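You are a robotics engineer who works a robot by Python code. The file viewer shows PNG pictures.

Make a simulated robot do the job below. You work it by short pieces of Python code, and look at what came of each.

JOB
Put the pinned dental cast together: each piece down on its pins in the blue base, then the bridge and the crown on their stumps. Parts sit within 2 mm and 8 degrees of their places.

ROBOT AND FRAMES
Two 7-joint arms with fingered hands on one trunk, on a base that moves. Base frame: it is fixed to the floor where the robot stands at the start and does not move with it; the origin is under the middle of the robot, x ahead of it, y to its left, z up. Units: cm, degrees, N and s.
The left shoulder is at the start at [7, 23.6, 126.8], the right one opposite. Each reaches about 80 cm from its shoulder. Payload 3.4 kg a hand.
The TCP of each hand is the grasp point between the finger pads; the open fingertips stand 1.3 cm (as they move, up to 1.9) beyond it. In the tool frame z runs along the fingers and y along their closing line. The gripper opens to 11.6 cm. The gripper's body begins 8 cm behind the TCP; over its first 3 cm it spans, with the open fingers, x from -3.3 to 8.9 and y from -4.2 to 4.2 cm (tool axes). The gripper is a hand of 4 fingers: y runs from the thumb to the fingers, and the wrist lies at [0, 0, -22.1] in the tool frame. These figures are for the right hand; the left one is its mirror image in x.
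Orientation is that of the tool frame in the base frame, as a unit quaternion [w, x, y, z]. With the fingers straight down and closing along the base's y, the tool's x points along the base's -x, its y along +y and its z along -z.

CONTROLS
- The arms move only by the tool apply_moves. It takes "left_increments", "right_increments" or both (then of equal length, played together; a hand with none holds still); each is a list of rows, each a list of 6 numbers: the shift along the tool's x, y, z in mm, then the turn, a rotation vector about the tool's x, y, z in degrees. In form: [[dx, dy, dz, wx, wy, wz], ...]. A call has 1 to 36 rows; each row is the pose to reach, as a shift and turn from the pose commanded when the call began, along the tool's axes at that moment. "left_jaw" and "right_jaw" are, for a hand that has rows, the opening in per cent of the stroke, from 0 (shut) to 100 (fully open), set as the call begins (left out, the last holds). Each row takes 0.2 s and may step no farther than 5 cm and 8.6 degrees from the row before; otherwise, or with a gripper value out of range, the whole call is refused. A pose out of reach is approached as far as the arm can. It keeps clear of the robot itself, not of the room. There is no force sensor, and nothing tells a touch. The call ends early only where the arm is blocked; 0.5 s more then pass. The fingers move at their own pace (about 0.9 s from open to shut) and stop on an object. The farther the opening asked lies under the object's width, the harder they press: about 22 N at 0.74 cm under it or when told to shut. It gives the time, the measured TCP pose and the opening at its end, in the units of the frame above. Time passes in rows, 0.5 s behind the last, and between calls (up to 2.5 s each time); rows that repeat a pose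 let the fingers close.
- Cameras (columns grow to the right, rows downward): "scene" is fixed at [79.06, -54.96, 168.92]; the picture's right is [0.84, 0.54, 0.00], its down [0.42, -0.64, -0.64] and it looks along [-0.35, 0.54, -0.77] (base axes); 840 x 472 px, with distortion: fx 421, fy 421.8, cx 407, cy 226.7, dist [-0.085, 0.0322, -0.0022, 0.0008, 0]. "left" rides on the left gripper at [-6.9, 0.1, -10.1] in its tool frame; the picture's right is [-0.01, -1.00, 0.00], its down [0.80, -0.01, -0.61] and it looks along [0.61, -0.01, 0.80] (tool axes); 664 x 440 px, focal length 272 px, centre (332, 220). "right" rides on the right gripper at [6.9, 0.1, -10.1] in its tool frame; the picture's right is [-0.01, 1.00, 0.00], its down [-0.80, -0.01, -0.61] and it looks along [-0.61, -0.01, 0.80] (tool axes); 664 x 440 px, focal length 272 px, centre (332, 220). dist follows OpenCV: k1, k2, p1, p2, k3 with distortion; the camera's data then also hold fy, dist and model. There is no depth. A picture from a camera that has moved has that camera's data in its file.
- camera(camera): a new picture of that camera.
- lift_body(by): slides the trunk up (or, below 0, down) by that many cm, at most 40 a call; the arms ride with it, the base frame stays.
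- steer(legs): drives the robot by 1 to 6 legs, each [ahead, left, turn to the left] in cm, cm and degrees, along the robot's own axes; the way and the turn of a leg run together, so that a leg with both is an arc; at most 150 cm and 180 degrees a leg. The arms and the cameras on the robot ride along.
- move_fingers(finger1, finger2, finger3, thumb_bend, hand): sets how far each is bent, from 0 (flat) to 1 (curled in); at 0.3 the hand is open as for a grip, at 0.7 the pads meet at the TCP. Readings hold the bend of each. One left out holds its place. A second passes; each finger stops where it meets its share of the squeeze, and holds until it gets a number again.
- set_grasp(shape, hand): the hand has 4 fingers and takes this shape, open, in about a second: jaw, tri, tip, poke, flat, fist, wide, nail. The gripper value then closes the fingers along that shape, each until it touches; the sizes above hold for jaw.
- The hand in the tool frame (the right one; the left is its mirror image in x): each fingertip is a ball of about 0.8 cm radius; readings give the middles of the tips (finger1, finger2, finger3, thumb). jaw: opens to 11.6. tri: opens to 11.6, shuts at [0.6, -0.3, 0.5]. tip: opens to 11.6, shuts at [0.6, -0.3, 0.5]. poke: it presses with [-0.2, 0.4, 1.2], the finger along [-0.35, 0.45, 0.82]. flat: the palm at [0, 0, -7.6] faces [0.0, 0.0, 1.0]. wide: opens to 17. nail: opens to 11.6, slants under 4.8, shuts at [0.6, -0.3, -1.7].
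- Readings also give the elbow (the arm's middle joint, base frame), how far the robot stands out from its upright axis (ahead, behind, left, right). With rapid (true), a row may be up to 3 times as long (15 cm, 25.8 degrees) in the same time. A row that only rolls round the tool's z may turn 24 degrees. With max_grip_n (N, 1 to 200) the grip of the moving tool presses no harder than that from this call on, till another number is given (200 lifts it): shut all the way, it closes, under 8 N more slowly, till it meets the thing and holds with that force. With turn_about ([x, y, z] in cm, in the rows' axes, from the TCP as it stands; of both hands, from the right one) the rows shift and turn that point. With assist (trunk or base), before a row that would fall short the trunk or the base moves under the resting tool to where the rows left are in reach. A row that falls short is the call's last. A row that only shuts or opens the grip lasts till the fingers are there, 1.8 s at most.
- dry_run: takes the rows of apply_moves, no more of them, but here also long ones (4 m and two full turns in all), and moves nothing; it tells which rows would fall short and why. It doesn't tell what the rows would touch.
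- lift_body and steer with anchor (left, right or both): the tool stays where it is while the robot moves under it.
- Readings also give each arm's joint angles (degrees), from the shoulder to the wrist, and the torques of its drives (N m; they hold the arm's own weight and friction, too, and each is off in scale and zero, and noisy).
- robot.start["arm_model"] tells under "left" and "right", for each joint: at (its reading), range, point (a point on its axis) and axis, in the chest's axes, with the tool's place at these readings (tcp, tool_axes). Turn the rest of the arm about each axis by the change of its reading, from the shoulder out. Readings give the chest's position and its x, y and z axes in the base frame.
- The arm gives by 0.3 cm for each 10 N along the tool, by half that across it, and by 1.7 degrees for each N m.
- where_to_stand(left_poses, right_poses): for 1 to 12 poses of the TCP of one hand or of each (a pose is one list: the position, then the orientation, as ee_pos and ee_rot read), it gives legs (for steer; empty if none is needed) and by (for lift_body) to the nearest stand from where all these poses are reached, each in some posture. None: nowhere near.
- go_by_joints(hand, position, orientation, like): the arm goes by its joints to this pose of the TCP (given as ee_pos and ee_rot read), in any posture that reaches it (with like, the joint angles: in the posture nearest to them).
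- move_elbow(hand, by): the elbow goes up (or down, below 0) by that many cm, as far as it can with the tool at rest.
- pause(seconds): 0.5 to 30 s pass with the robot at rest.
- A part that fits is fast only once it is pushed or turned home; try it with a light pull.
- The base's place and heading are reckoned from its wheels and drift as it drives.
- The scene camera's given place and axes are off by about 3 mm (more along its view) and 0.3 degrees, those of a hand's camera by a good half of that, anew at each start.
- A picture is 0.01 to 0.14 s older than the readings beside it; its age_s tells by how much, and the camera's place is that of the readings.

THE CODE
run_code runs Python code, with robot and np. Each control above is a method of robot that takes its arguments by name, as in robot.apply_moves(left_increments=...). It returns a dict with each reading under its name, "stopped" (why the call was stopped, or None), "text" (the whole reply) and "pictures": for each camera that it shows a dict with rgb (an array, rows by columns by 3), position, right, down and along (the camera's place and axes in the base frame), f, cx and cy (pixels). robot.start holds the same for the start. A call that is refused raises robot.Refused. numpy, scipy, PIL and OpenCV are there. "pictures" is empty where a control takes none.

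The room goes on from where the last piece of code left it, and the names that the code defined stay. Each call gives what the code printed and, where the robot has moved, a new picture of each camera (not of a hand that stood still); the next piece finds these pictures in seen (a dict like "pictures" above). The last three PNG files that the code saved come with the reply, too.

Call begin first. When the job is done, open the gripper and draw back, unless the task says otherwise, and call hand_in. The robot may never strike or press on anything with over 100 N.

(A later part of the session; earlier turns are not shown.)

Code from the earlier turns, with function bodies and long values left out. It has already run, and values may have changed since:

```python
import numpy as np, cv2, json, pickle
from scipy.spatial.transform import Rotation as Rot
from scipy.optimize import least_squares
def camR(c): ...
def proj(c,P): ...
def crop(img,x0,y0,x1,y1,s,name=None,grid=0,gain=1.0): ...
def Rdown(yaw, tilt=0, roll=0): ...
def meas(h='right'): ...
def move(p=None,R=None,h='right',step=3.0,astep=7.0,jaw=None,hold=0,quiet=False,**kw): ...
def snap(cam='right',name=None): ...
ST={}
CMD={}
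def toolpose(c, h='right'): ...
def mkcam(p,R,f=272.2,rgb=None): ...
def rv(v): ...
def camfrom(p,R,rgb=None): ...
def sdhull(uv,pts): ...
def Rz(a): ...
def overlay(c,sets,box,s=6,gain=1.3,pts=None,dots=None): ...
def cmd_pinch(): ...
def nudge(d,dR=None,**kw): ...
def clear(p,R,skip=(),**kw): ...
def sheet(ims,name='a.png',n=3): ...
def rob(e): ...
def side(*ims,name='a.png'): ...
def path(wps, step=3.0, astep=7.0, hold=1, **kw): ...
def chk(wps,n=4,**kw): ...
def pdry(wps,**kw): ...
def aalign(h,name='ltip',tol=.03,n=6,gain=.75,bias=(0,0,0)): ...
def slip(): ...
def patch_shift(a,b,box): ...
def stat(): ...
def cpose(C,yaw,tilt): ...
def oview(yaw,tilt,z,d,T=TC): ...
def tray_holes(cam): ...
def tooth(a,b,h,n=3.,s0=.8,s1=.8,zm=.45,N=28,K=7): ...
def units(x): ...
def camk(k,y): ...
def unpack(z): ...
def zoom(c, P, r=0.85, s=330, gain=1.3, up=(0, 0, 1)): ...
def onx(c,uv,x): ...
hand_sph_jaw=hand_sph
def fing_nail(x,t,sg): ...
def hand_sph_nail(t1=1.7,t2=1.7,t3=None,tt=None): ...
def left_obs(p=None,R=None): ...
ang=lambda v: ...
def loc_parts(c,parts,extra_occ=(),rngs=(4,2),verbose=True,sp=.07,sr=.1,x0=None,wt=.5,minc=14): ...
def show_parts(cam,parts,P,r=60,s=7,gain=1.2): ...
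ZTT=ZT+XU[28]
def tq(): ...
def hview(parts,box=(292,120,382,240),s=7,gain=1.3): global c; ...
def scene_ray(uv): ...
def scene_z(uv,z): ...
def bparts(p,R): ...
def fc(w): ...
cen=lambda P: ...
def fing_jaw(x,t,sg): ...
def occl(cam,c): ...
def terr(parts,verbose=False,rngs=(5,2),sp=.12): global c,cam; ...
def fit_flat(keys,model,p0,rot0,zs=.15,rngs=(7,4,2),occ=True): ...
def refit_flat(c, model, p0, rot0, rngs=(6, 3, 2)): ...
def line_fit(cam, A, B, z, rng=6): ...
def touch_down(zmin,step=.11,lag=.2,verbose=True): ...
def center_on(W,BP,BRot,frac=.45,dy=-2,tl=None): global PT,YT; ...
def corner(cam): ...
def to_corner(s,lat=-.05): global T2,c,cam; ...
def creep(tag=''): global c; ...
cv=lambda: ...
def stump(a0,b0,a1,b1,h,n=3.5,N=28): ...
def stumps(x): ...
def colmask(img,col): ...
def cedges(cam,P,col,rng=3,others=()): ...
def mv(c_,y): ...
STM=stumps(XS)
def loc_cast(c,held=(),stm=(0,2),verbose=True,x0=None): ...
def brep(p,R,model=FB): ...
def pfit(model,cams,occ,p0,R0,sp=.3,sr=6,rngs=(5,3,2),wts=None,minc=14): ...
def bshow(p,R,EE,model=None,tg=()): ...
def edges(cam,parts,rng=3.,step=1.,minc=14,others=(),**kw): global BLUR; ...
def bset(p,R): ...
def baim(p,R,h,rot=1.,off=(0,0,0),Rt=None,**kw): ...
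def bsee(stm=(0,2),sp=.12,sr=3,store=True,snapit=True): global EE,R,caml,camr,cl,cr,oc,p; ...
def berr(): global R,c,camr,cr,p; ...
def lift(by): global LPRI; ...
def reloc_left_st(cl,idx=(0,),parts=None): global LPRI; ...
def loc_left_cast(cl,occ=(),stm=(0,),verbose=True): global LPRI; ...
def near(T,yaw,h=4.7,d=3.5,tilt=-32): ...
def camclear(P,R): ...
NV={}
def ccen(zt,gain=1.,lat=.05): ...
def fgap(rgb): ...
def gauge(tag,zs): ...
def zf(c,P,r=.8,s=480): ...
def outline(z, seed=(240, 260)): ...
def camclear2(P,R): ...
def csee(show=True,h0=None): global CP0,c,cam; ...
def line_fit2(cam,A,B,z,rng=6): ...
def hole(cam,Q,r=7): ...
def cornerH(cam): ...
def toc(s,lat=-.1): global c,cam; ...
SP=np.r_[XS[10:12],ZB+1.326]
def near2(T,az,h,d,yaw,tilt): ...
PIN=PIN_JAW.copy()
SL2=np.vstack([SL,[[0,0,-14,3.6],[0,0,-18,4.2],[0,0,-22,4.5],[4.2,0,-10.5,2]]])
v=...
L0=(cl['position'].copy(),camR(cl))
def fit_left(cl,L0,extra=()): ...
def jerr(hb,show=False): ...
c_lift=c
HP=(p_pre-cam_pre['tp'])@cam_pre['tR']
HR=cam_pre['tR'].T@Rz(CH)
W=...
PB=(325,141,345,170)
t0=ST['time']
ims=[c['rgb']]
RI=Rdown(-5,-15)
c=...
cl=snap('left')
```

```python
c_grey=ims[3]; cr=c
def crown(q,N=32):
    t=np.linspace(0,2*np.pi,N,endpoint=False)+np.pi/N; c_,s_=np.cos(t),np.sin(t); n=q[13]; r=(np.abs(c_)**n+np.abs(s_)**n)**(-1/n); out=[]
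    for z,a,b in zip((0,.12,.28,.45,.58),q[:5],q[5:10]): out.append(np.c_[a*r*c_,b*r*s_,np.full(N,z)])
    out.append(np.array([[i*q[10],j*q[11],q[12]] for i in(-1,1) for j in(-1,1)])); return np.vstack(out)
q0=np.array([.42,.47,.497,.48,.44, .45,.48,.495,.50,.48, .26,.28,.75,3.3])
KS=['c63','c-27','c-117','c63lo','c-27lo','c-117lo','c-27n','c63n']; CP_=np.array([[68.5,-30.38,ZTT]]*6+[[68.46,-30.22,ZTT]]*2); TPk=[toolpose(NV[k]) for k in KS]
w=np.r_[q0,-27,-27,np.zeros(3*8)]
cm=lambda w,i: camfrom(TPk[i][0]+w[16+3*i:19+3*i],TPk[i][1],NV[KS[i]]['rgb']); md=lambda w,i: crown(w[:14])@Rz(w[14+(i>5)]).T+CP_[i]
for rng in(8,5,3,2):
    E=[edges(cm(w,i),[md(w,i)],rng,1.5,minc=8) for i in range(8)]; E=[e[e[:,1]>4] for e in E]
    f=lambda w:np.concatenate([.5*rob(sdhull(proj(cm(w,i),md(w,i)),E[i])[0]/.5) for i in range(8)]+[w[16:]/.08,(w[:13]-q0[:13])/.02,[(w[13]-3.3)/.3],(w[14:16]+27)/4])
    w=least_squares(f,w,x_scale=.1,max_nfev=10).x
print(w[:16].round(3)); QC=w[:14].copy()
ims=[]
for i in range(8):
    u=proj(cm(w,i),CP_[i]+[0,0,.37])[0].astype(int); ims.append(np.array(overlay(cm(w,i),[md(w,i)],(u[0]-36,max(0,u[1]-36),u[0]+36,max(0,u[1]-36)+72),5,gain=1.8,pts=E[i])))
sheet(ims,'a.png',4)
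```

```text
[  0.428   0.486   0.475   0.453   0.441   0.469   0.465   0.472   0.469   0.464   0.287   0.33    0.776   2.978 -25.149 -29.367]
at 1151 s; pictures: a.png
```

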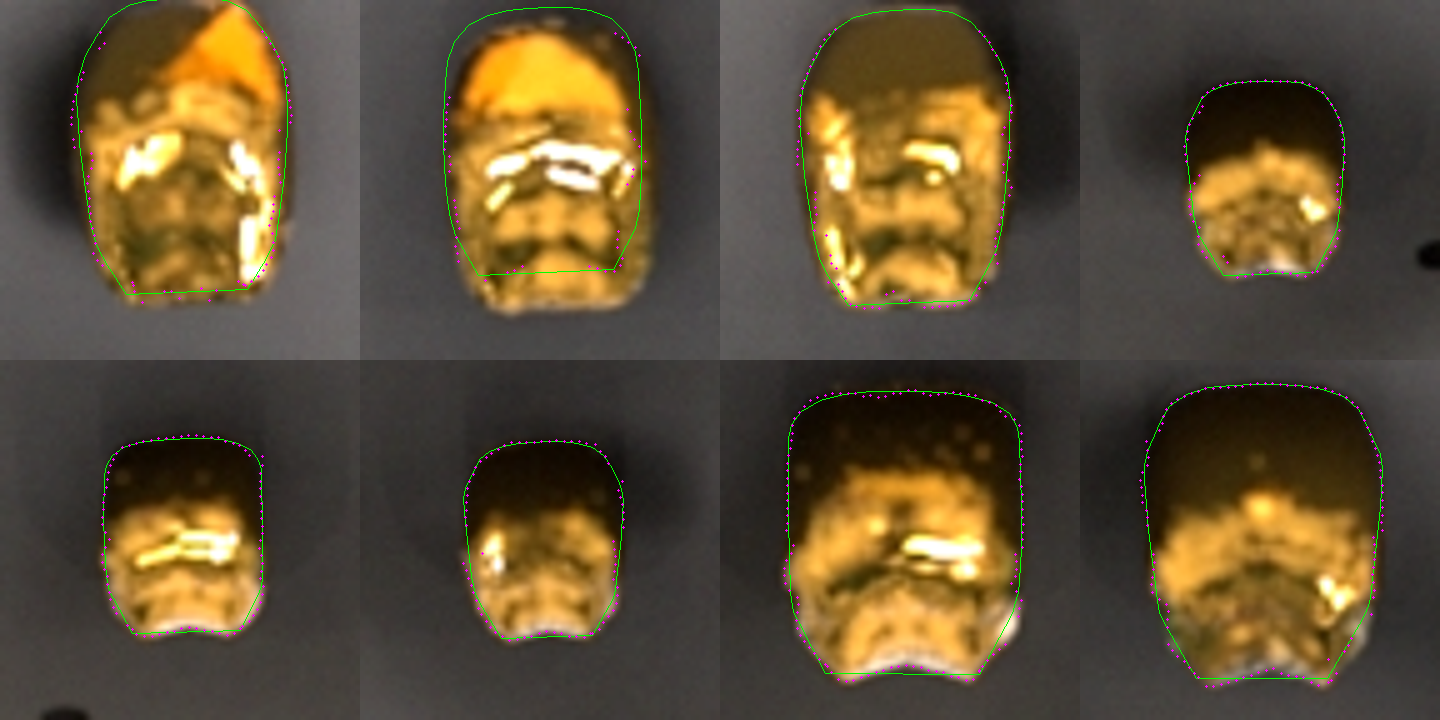

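```python
QC=np.array([.43,.478,.49,.465,.44, .465,.472,.478,.478,.47, .275,.305,.775,3.1]); CRM=crown(QC); RT=Rz(-95.1)
camr=loc_cast(cr,[CRM@HR.T+HP],(2,)); caml=fit_left(cl,L0); LPRI=(caml['position'].copy(),camR(caml))
def crep(p,R):
    e=(p-SP)@Rz(-5.1); print('rot(roll,pitch,yaw)',(Rot.from_matrix(R@RT.T).as_rotvec(degrees=True)@Rz(-5.1)).round(1),'bottom centre(along,lat,up)',e.round(3)); return e
p=camr['tp']+camr['tR']@HP+[0,-0,-.12]+camr['tR']@[0,.08,0]; R=camr['tR']@HR; crep(p,R)
camg=dict(camr); camg['rgb']=c_grey
oc=[(P-P.mean(0))*.96+P.mean(0) for P in occl(camr,cr)]
side(overlay(camg,[CRM@R.T+p]+oc[:12],(310,132,360,182),14,gain=1.3),overlay(caml,[CRM@R.T+p,STM[2]]+oc,(360,112,410,162),14,gain=1.2).rotate(180),name='a.png')
```

```text
cast 449 {2: 26} [ 0.08 -0.1   0.08  0.03  0.   -0.06]
205 [53, 40, 20] [ 0.03  0.15  0.07 -0.06  0.16  0.13]
rot(roll,pitch,yaw) [-0.4 -0.2  0.2] bottom centre(along,lat,up) [-0.103  0.017  2.104]
at 1151 s; pictures: a.png
```

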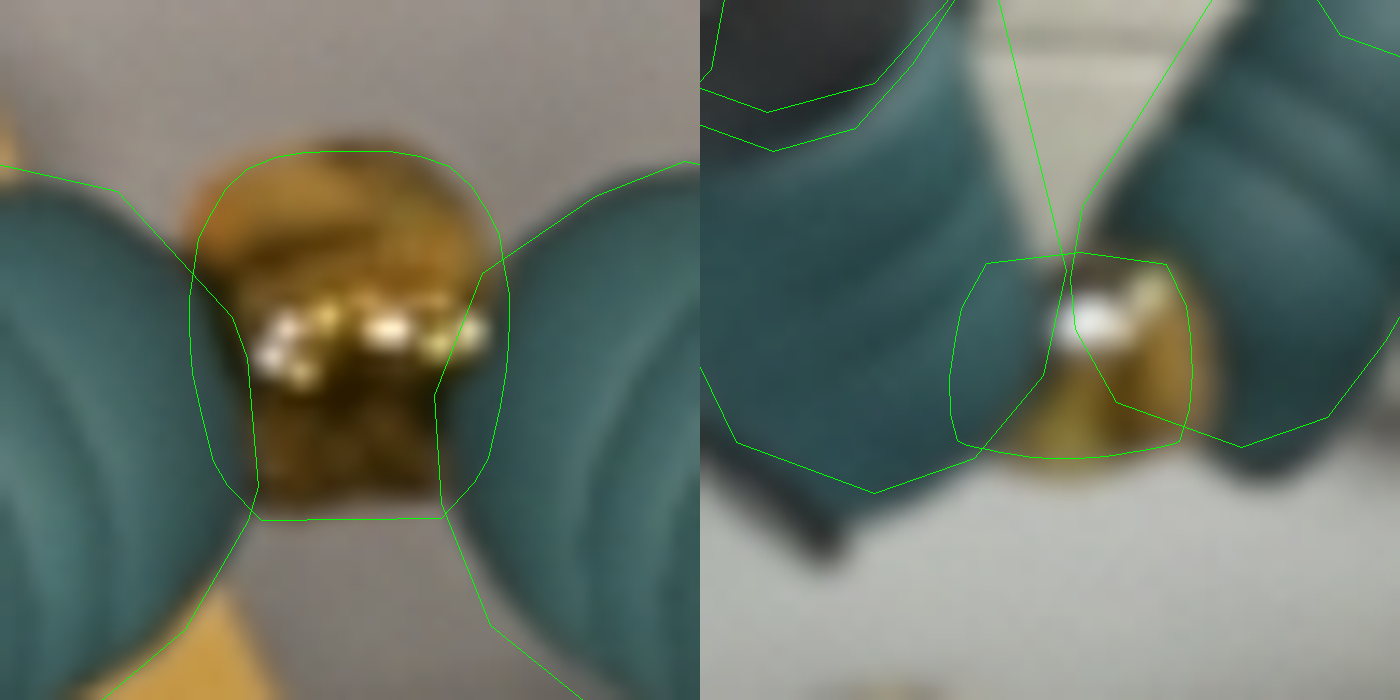

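```python
def goldedges(cam,P,rng,keep):
    # outline of the gold against grey or teal, by chroma, along the model's normals
    f=cam['rgb'].astype(float); ch=(f[...,0]-f[...,2])/(f[...,0]+f[...,2]+10); df=f[...,0]-f[...,2]
    E=edges(cam,[P],rng,.7,minc=8); return E[keep(E)] if len(E) else E
kr=lambda E:(E[:,1]<149.5)|((E[:,1]>166)&(E[:,0]>328.5)&(E[:,0]<340.5))
def cfit(p,R,views,sp=.12,sr=8,rngs=(3.5,2.5,1.5)):
    x=np.zeros(6); c0=np.array([0,0,.5]); pose=lambda x:(p+x[:3]+R@c0-rv(x[3:])@R@c0,rv(x[3:])@R); Wd=lambda x: CRM@pose(x)[1].T+pose(x)[0]
    for rng in rngs:
        E=[goldedges(c_,Wd(x),rng,k) for c_,k in views]
        f=lambda x:np.concatenate([.5*rob(sdhull(proj(c_,Wd(x)),e)[0]/.35) for (c_,k),e in zip(views,E) if len(e)]+[x[:3]/sp,x[3:]/sr])
        s=least_squares(f,x,x_scale=[.1]*3+[3]*3,max_nfev=25); x=s.x
    print([len(e) for e in E],'dx',x.round(2),'sd',np.sqrt(np.diag(np.linalg.inv(s.jac.T@s.jac))).round(2),'rms',np.sqrt(np.mean(s.fun**2)).round(2)); return pose(x)+(E,)
ul=proj(caml,p+[0,0,.35])[0]; print(ul)
kl=lambda E:((E[:,0]<ul[0]+5)&(E[:,1]<ul[1]-2))|(E[:,0]<ul[0]-4)
p1=p+np.array([-.03,-.03,-.04]); R1=rv(np.array([-5,0,0.]))@R
p2,R2,EE=cfit(p1,R1,[(camg,kr),(caml,kl)]); crep(p2,R2)
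side(overlay(camg,[CRM@R2.T+p2],(310,132,360,182),14,gain=1.3,pts=EE[0]),overlay(caml,[CRM@R2.T+p2,STM[2]],(360,112,410,162),14,gain=1.2,pts=EE[1]).rotate(180),name='a.png')
```

```text
[382.863 135.82 ]
[62, 39] dx [-0.01 -0.01  0.04 -8.51 -1.19 -4.83] sd [0.02 0.02 0.02 3.42 2.64 3.69] rms 0.42
rot(roll,pitch,yaw) [-13.8  -2.4  -4.7] bottom centre(along,lat,up) [-0.128 -0.095  2.117]
at 1151 s; pictures: a.png
```

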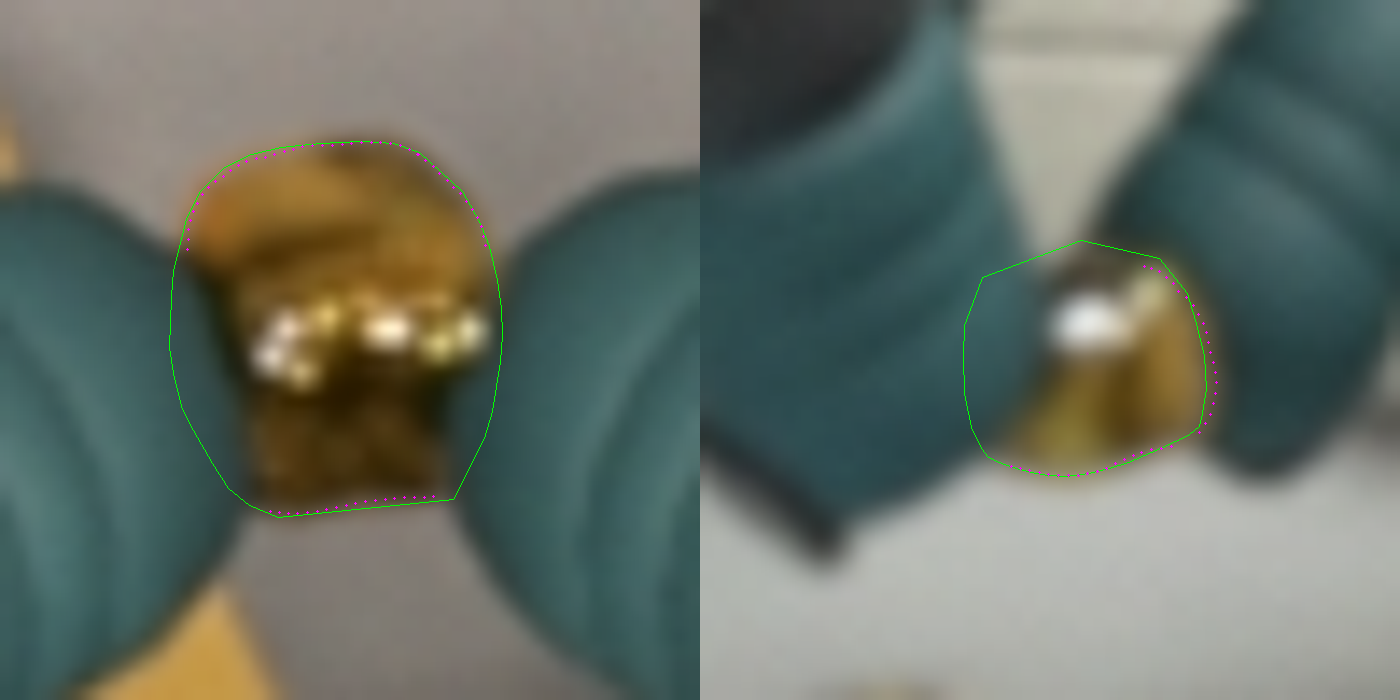

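```python
HP=(p2-camr['tp'])@camr['tR']; HR=camr['tR'].T@R2
VW=[dict(cr=cr,cl=cl,camr=camr,caml=caml)]
ax=Rz(-5.1)
def hpose(roll,yaw,P): return (np.array(P,float),Rz(yaw)@rv(ax@[roll,0,0])@RI)
cur=(cmd_pinch(),CMD['right'][1]); P0=cur[0]
W=[hpose(11,0,P0),hpose(11,18,P0+[.3,-.3,0]),hpose(11,-18,P0+[1.2,-1.2,0]),hpose(11,0,P0)]
chk([cur]+W,n=3,t1=1.2,t2=.8,skip=('crown',)); pdry(W,step=1,astep=4)
for P,R_ in W:
    S_=np.vstack([hand_sph_jaw(t1=1.2,t2=.8),[[0,0,-14,3.6],[0,0,-18,4.2],[0,0,-22,4.5],[-4.2,0,-10.5,2]]]); Q1=S_[:,:3]@R_.T+P-R_@PIN; pl,Rl=meas('left'); Q2=SL2[:,:3]@Rl.T+pl
    print('hand to hand',(np.linalg.norm(Q1[:,None]-Q2[None],axis=2)-S_[:,3:4]-SL2[None,:,3]).min().round(1))
```

```text
[57.9 13.8 99.3] {'R2': 1.22, 'R1': 1.39, 'arch': 1.1}
[57.9 13.8 99.3] {'R2': 1.08, 'R1': 1.24, 'arch': 0.96}
[58.  13.6 99.3] {'R2': 1.05, 'R1': 1.33, 'arch': 1.23}
[58.2 13.5 99.3] {'R2': 1.04, 'R1': 1.46, 'arch': 1.19}
[58.6 13.  99.3] {'R2': 1.15, 'R1': 1.61, 'arch': 1.52}
[59.1 12.6 99.3] {'R2': 1.14, 'R1': 1.95, 'arch': 2.14}
[58.5 13.2 99.3] {'R2': 1.17, 'R1': 1.59, 'arch': 1.58}
[57.9 13.8 99.3] {'R2': 1.08, 'R1': 1.24, 'arch': 0.96}
23 every row is in reach | right fingertips at the last pose, as now bent (base frame): [[57.9, 14.9, 99.5], [61.5, 13.7, 100.4], [61.4, 12.4, 100.2], [57.7, 12.8, 99.1]]
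hand to hand 3.2
hand to hand 3.5
hand to hand 3.9
hand to hand 3.2
at 1151 s; pictures: scene
```

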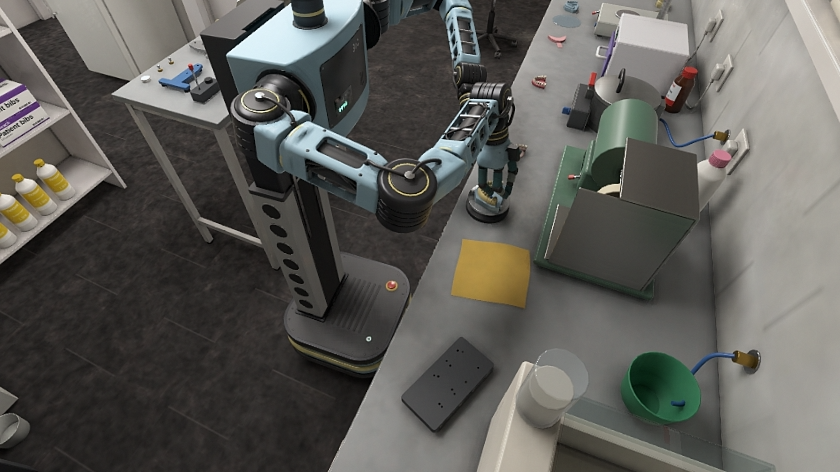

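```python
def h2h(P,R_):
    S_=np.vstack([hand_sph_jaw(t1=1.2,t2=.8),[[0,0,-14,3.6],[0,0,-18,4.2],[0,0,-22,4.5],[-4.2,0,-10.5,2]]]); Q1=S_[:,:3]@R_.T+P-R_@PIN; pl,Rl=meas('left'); Q2=SL2[:,:3]@Rl.T+pl
    return (np.linalg.norm(Q1[:,None]-Q2[None],axis=2)-S_[:,3:4]-SL2[None,:,3]).min().round(1)
W=[hpose(11,0,P0),hpose(11,-18,P0+[1.2,-1.2,.1]),hpose(11,-36,P0+[1.6,-1.6,.1])]; print([h2h(*w) for w in W])
assert min(h2h(*w) for w in W)>2
def grab():
    global cr,cl,camr,caml
    cr=snap('right'); cl=snap('left'); camr=loc_cast(cr,[CRM@HR.T+HP],(2,)); caml=mkcam(*LPRI,272.2,cl['rgb']); return dict(cr=cr,cl=cl,camr=camr,caml=caml)
def vshow(VS,name='a.png'):
    A=[];B=[]
    for v in VS:
        Wd=(CRM@HR.T+HP)@v['camr']['tR'].T+v['camr']['tp']; u=proj(v['caml'],Wd.mean(0))[0].astype(int)
        A.append(np.array(overlay(v['camr'],[Wd],(314,134,354,178),9,gain=1.3,pts=v.get('Er')))); B.append(np.array(overlay(v['caml'],[Wd,STM[2]],(u[0]-20,u[1]-22,u[0]+20,u[1]+22),9,gain=1.2,pts=v.get('El')).rotate(180)))
    sheet(A+B,name,len(VS))
for w in W:
    path([w],step=.5,astep=2,hold=3); VW.append(grab())
vshow(VW)
```

```text
[np.float64(3.2), np.float64(3.9), np.float64(3.9)]
t 1152.9 err [ 0.06 -0.08  0.14] w 0.09 [76.0, 21.8, -83.7, 104.2, 60.7, -86.3, 11.3]
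cast 394 {2: 27} [ 0.   -0.08 -0.03 -0.01  0.01 -0.06]
t 1155.6 err [-0.02  0.05 -0.06] w 0.09 [75.1, 21.1, -82.5, 103.1, 58.7, -92.2, 27.4]
cast 291 {2: 32} [-0.03 -0.08  0.    0.05 -0.01 -0.08]
t 1158.1 err [-0.12  0.08 -0.08] w 0.09 [74.0, 18.2, -81.3, 100.7, 57.1, -98.9, 44.0]
cast 162 {2: 41} [ 0.01 -0.13  0.03  0.06 -0.03 -0.06]
at 1158 s; pictures: scene, right, a.png
```

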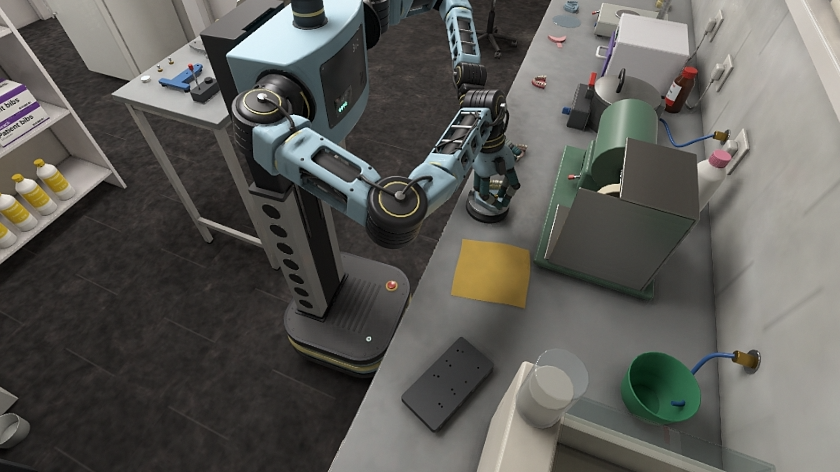

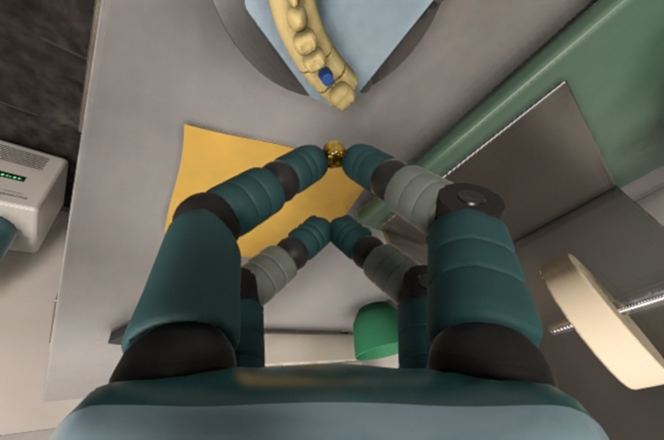

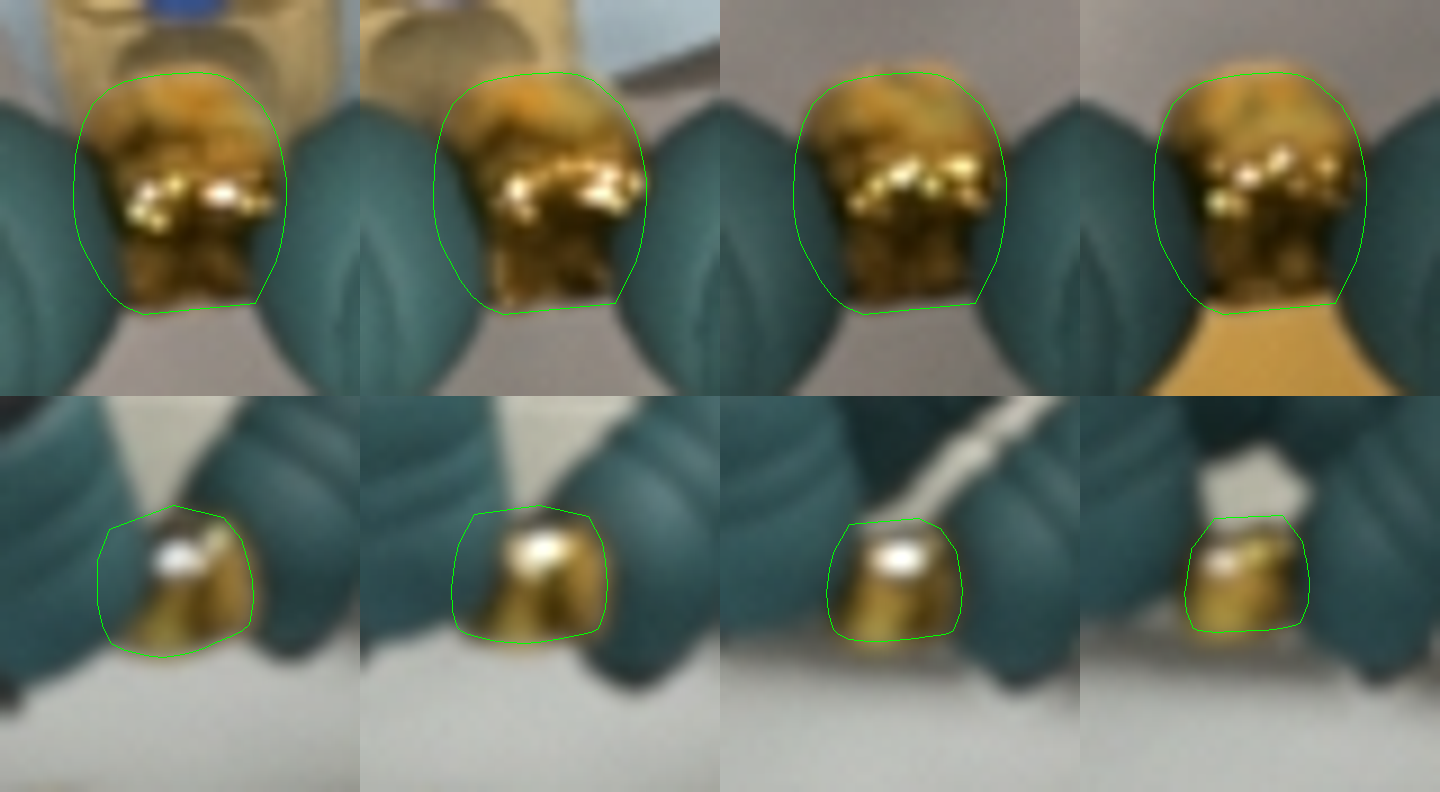

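```python
def jfit(VS,useR,useL,sp=.08,sr=6,rngs=(3,2,1.5)):
    global HP,HR
    x=np.zeros(6); c0=np.array([0,0,.5]); pose=lambda x:(HP+x[:3]+HR@c0-rv(x[3:])@HR@c0,rv(x[3:])@HR)
    Wd=lambda x,v:(CRM@pose(x)[1].T+pose(x)[0])@v['camr']['tR'].T+v['camr']['tp']
    for rng in rngs:
        T=[]
        for i,v in enumerate(VS):
            if i in useR: v['Er']=goldedges(v['camr'],Wd(x,v),rng,kr); T.append((v,'camr',v['Er'],.4))
            if i in useL:
                u=proj(v['caml'],Wd(x,v).mean(0))[0]; v['El']=goldedges(v['caml'],Wd(x,v),rng,useL[i](u)); T.append((v,'caml',v['El'],.4))
        f=lambda x:np.concatenate([w_*rob(sdhull(proj(v[k],Wd(x,v)),e)[0]/.35) for v,k,e,w_ in T if len(e)]+[x[:3]/sp,x[3:]/sr])
        s=least_squares(f,x,x_scale=[.1]*3+[3]*3,max_nfev=25); x=s.x
    print([len(t[2]) for t in T],'dx',x.round(2),'sd',np.sqrt(np.diag(np.linalg.inv(s.jac.T@s.jac))).round(2),'rms',np.sqrt(np.mean(s.fun**2)).round(2)); HP,HR=pose(x)
    print('in the level hand:',end=' '); crep(SP+RI@(HP-PIN),RI@HR)
HP0,HR0=HP.copy(),HR.copy()
kb=lambda u:(lambda E:((E[:,1]<u[1]-3)&(E[:,0]<u[0]+5)&(E[:,0]>u[0]-4)))
kb2=lambda u:(lambda E:((E[:,1]<u[1]-3)&(E[:,0]<u[0]+5))|(E[:,0]<u[0]-5))
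kb3=lambda u:(lambda E:((E[:,1]<u[1]-3)&(E[:,0]<u[0]+6)&(E[:,0]>u[0]-4))|((E[:,1]>u[1]+4)&(abs(E[:,0]-u[0])<3.5)))
jfit(VW,(2,3),{0:kb2,1:kb2,2:kb,3:kb3}); vshow(VW)
```

```text
[37, 31, 63, 5, 61, 21] dx [0.02 0.   0.02 1.9  2.04 1.56] sd [0.01 0.01 0.02 2.78 2.11 2.77] rms 0.4
in the level hand: rot(roll,pitch,yaw) [-15.1   0.   -6.5] bottom centre(along,lat,up) [-0.148  0.021 -0.648]
at 1158 s; pictures: a.png
```

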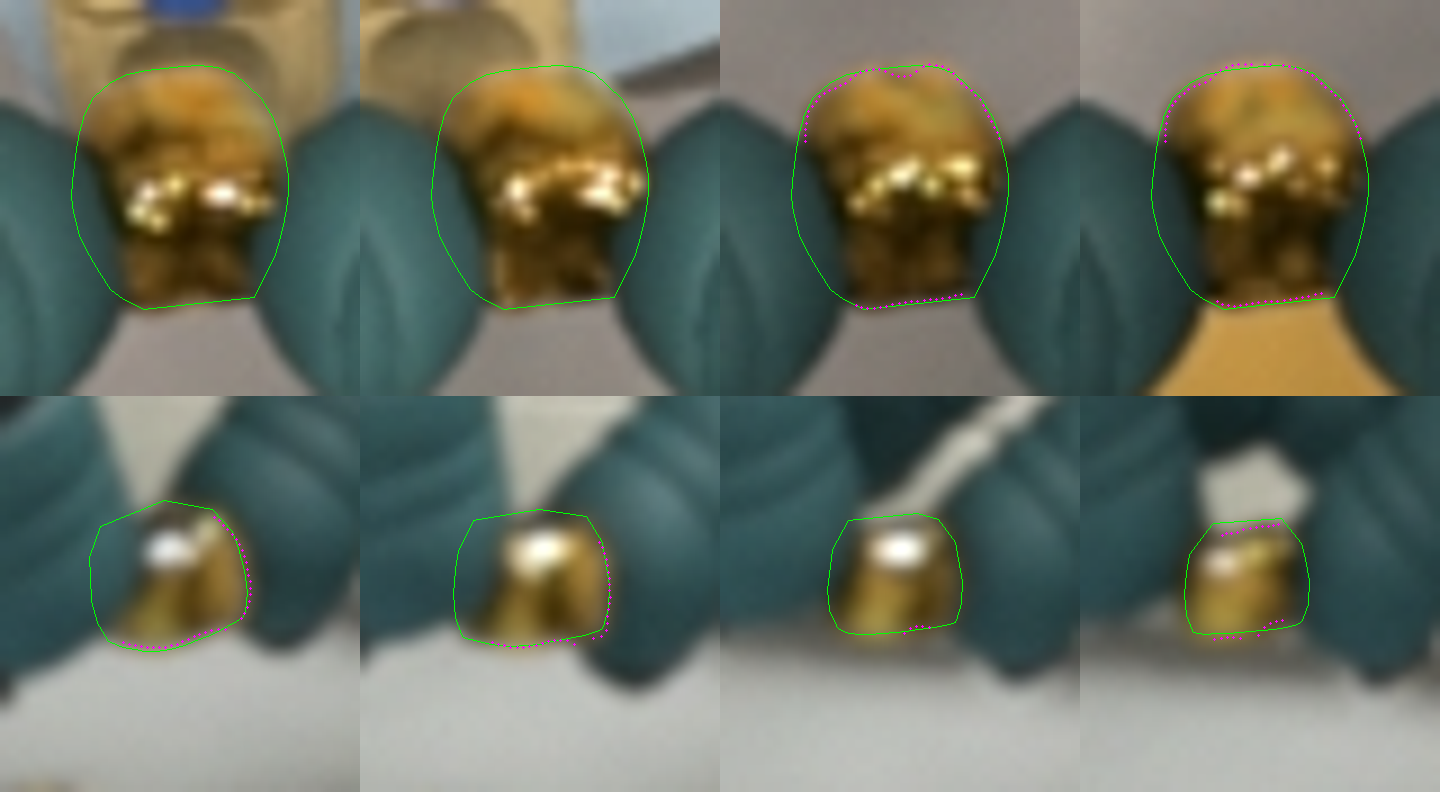

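```python
RH=RT@HR.T
def cpos(h,off=(0,0,0),R_=None):
    R_=RH if R_ is None else R_; return (SP+Rz(-5.1)@np.array(off,float)+[0,0,h]-R_@HP+R_@PIN,R_)
for h in(1.6,.9,.5,.3,.15,0): P,R_=cpos(h); print(h,P.round(2),clear(P-R_@PIN-R_@[0,0,.1],R_,t1=1.12,t2=.7,skip=('crown',)),h2h(P,R_))
cur=(cmd_pinch(),CMD['right'][1]); W=[cpos(2.1),cpos(1.3)]; chk([cur]+W,n=4,t1=1.2,t2=.8,skip=('crown',)); pdry(W,step=.5,astep=2)
```

```text
1.6 [58.03 13.58 98.72] {'base': 2.3, 'R2': 0.64, 'R1': 0.87, 'arch': 0.92} 3.4
0.9 [58.03 13.58 98.02] {'base': 1.6, 'R2': 0.36, 'R1': 0.54, 'arch': 0.42} 3.2
0.5 [58.03 13.58 97.62] {'base': 1.21, 'R2': 0.23, 'R1': 0.29, 'arch': 0.12} 3.1
0.3 [58.03 13.58 97.42] {'base': 1.01, 'R2': 0.11, 'R1': 0.21, 'arch': 0.0} 3.0
0.15 [58.03 13.58 97.27] {'stand': 2.42, 'base': 0.86, 'R2': 0.04, 'R1': 0.09, 'arch': -0.06} 3.0
0 [58.03 13.58 97.12] {'stand': 2.27, 'base': 0.71, 'R2': -0.01, 'R1': -0.02, 'arch': -0.1} 3.0
[59.  12.6 99.3] {'R2': 1.21, 'R1': 1.96, 'arch': 2.03}
[58.5 13.1 99.3] {'R2': 1.21, 'R1': 1.56, 'arch': 1.6}
[58.  13.6 99.2] {'R2': 0.94, 'R1': 1.17, 'arch': 1.1}
[58.  13.6 99. ] {'base': 2.42, 'R2': 0.75, 'R1': 0.98, 'arch': 1.02}
[58.  13.6 98.7] {'base': 2.16, 'R2': 0.6, 'R1': 0.84, 'arch': 0.88}
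[58.  13.6 98.4] {'base': 1.89, 'R2': 0.54, 'R1': 0.76, 'arch': 0.74}
24 every row is in reach | right fingertips at the last pose, as now bent (base frame): [[57.9, 14.7, 98.7], [61.6, 13.8, 99.6], [61.6, 12.6, 99.3], [58.0, 12.7, 98.2]]
at 1158 s; pictures: scene
```

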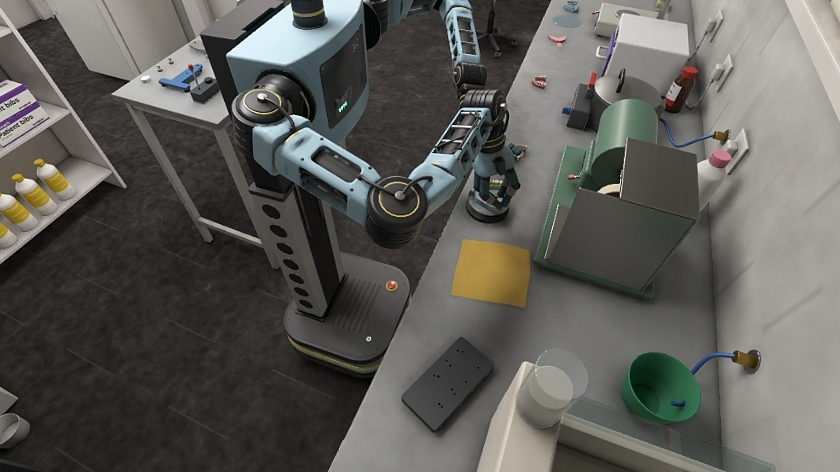

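```python
def cerr(show=True):
    global v,p,R
    v=grab(); p=camr['tp']+camr['tR']@HP; R=camr['tR']@HR; e=crep(p,R)
    if show:
        Wd=CRM@R.T+p; u=proj(caml,Wd.mean(0))[0].astype(int)
        side(overlay(camr,[Wd,STM[2]],(304,105,364,178),11,gain=1.2),overlay(caml,[Wd,STM[2]],(u[0]-30,u[1]-40,u[0]+30,u[1]+21),13,gain=1.2).rotate(180),name='a.png')
    return e
path(W,step=.5,astep=2,hold=3); e=cerr(); refc=cr['rgb']
```

```text
t 1163.6 err [ 0.05 -0.   -0.12] w 0.09 [73.2, 26.4, -83.5, 107.5, 58.3, -79.4, 5.1]
cast 384 {2: 25} [-0.01 -0.03 -0.01  0.01  0.02 -0.08]
rot(roll,pitch,yaw) [-0.2 -0.2 -0.2] bottom centre(along,lat,up) [ 0.013 -0.071  1.217]
at 1164 s; pictures: scene, right, a.png
```

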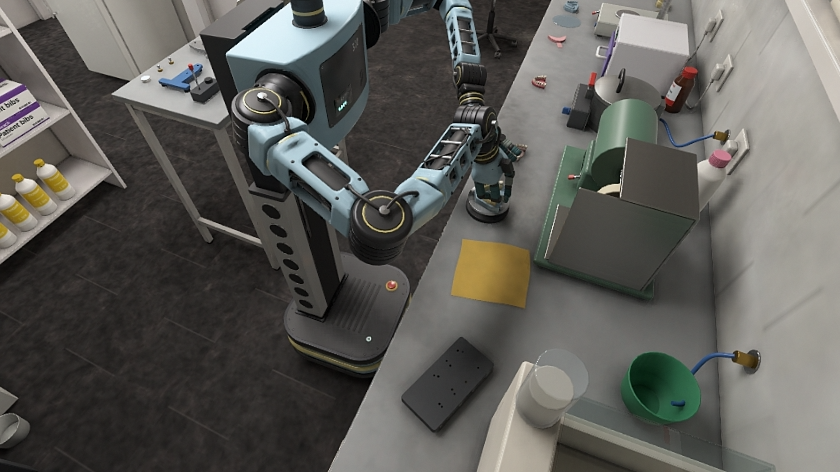

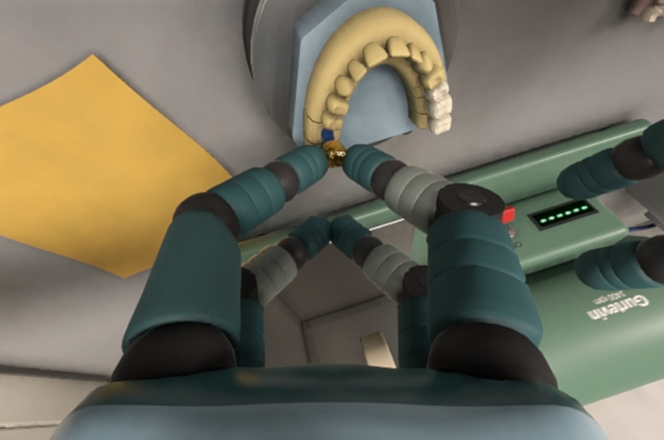

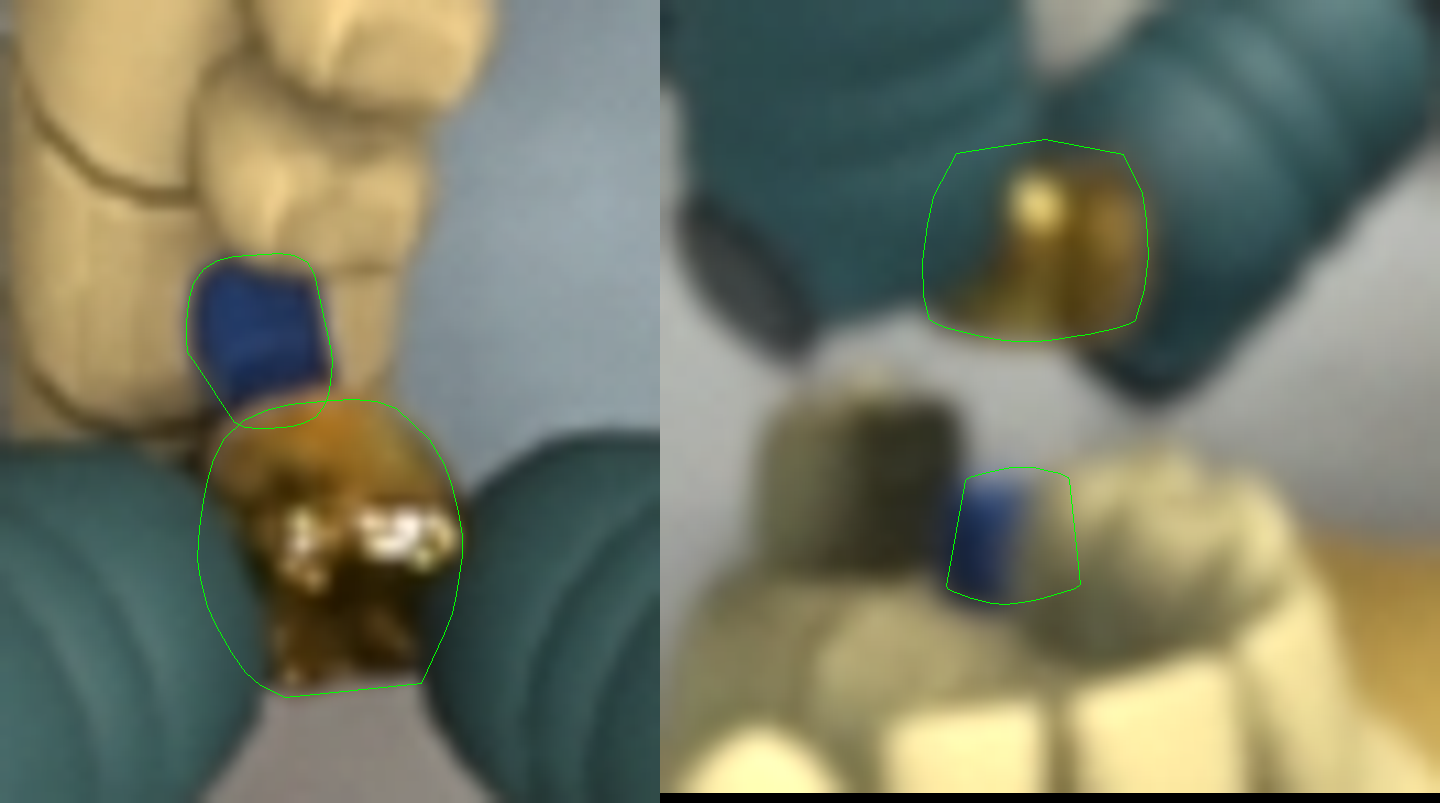

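```python
jfit([v],(0,),{0:kb2},sp=.05,sr=2.5)
p=camr['tp']+camr['tR']@HP; R=camr['tR']@HR; e=crep(p,R)
nudge(Rz(-5.1)@[-e[0]*.8,-e[1]*.8,.9-e[2]],step=.15,hold=4,quiet=True); e=cerr(); print('slip',patch_shift(refc,cr['rgb'],(325,152,345,170)).round(2))
```

```text
[57, 32] dx [ 0.03 -0.01  0.01 -0.64  0.43  0.01] sd [0.01 0.01 0.02 2.02 2.05 2.21] rms 0.31
in the level hand: rot(roll,pitch,yaw) [-14.5   0.5  -6.3] bottom centre(along,lat,up) [-0.174  0.014 -0.668]
rot(roll,pitch,yaw) [0.4 0.3 0. ] bottom centre(along,lat,up) [-0.012 -0.075  1.195]
cast 380 {2: 13} [ 0.05 -0.07  0.05  0.02  0.02 -0.06]
rot(roll,pitch,yaw) [ 0.3  0.3 -0. ] bottom centre(along,lat,up) [-0.092 -0.021  0.963]
slip [-0.05 -0.05]
at 1165 s; pictures: scene, a.png
```

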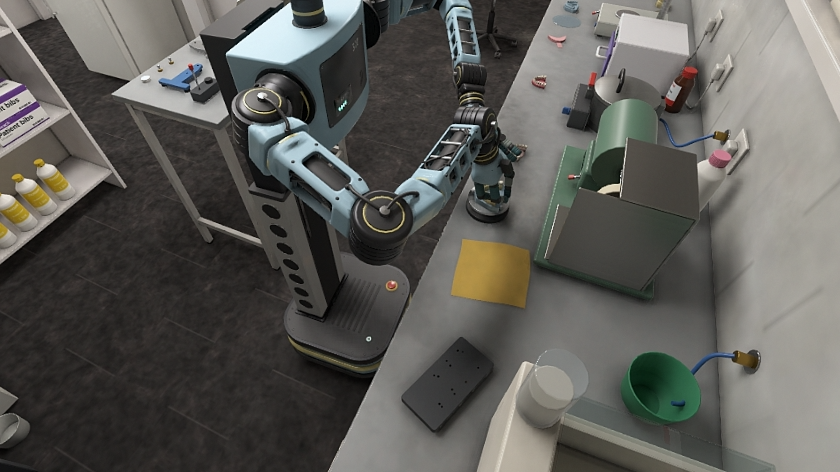

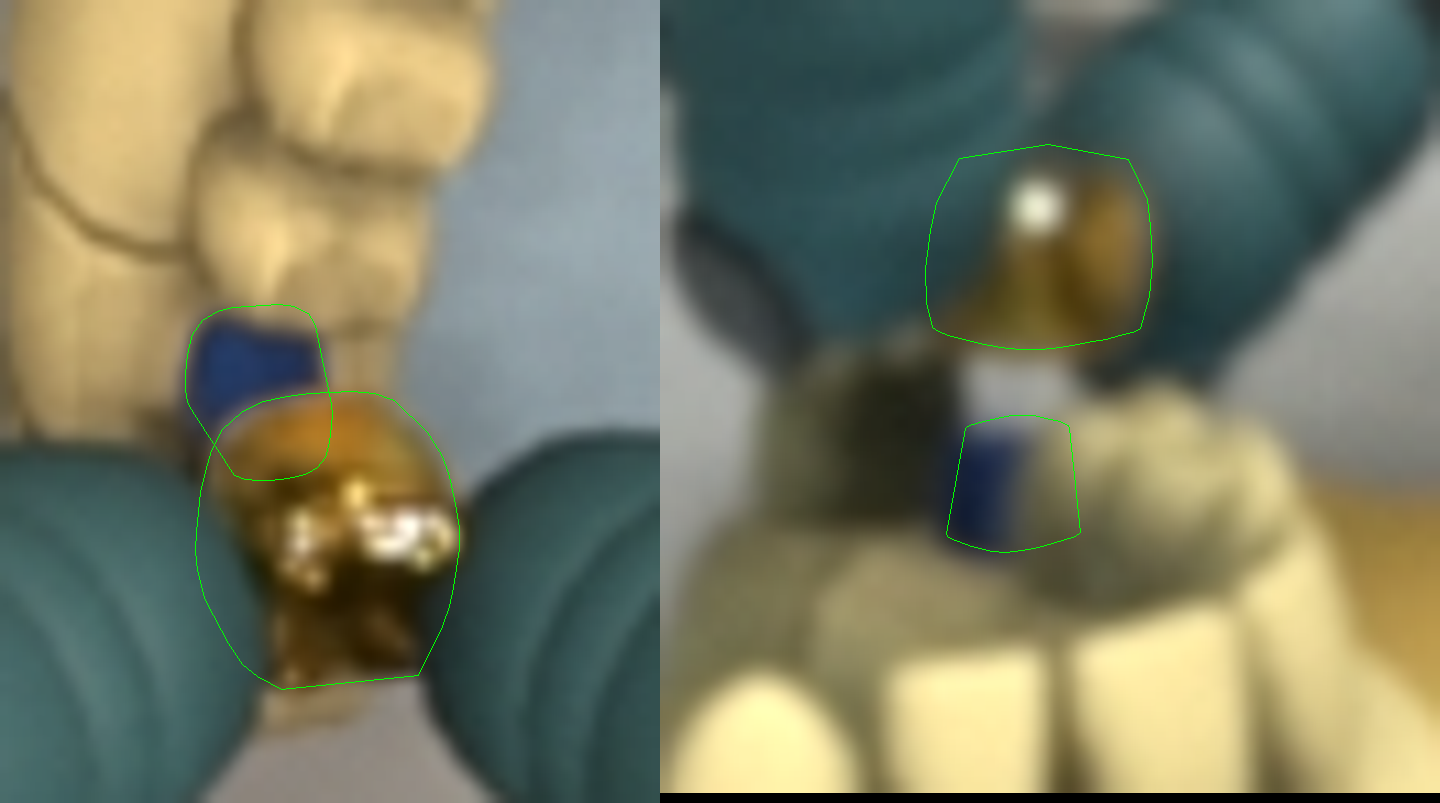

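```python
nudge(Rz(-5.1)@[.07,.01,0],step=.15,hold=4,quiet=True); e=cerr(False)
lift(-.25); e=cerr(); print('slip',patch_shift(refc,cr['rgb'],(325,152,345,170)).round(2))
```

```text
cast 375 {2: 17} [ 0.03 -0.08 -0.02  0.01  0.01 -0.06]
rot(roll,pitch,yaw) [ 0.4  0.3 -0. ] bottom centre(along,lat,up) [-0.022 -0.047  0.99 ]
lift -0.25 chest dz -0.29 t 1167.0 None
cast 380 {2: 17} [ 0.1  -0.15 -0.06 -0.    0.01 -0.07]
rot(roll,pitch,yaw) [ 0.4  0.2 -0. ] bottom centre(along,lat,up) [ 0.045 -0.034  0.791]
slip [-0.03 -0.09]
at 1167 s; pictures: scene, a.png
```

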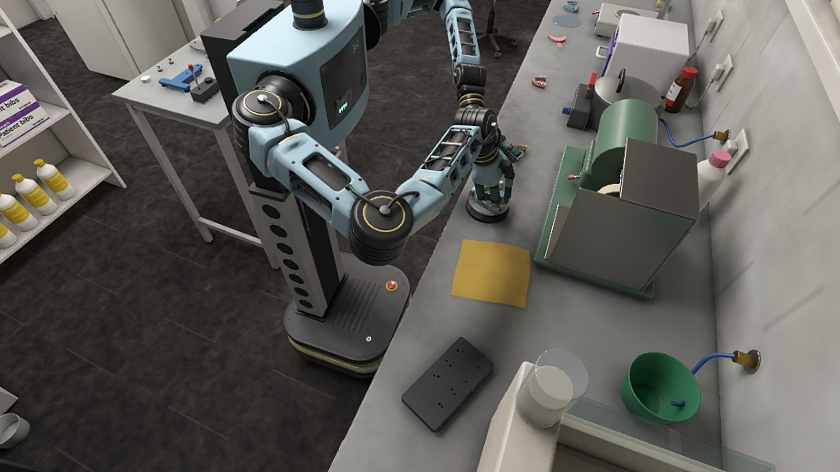

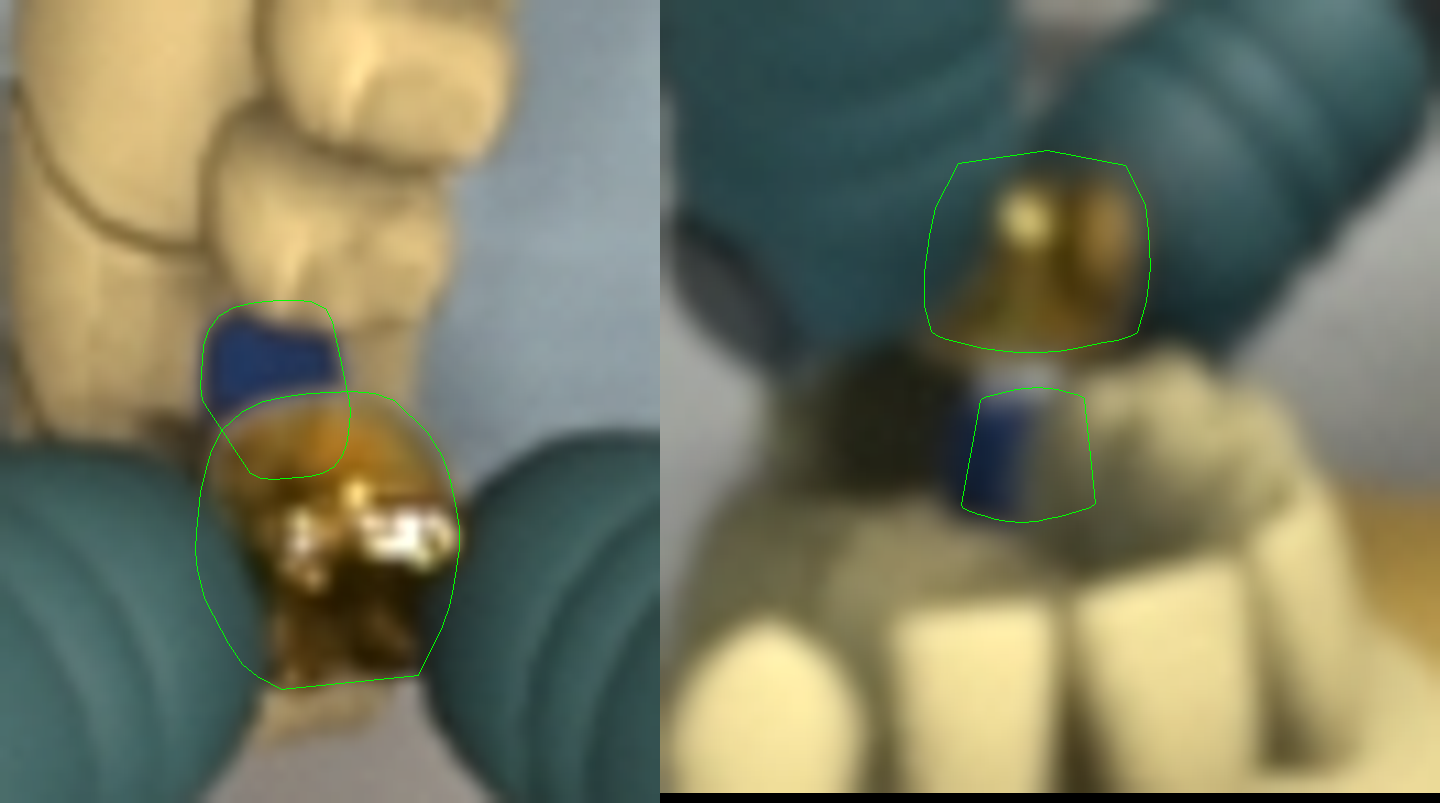

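```python
nudge(Rz(-5.1)@[-.025,.025,0],step=.15,hold=5,quiet=True); e=cerr(False)
lift(-.2); e=cerr(); print('slip',patch_shift(refc,cr['rgb'],(325,152,345,170)).round(2))
```

```text
cast 376 {2: 13} [ 0.01 -0.09  0.03  0.01  0.02 -0.05]
rot(roll,pitch,yaw) [ 0.3  0.3 -0. ] bottom centre(along,lat,up) [0.017 0.029 0.832]
lift -0.2 chest dz 0.0 t 1169.3 None
cast 371 {2: 10} [ 0.04  0.    0.02  0.03  0.02 -0.06]
rot(roll,pitch,yaw) [0.4 0.2 0. ] bottom centre(along,lat,up) [-0.007 -0.016  0.677]
slip [-0.   -0.13]
at 1169 s; pictures: scene, a.png
```

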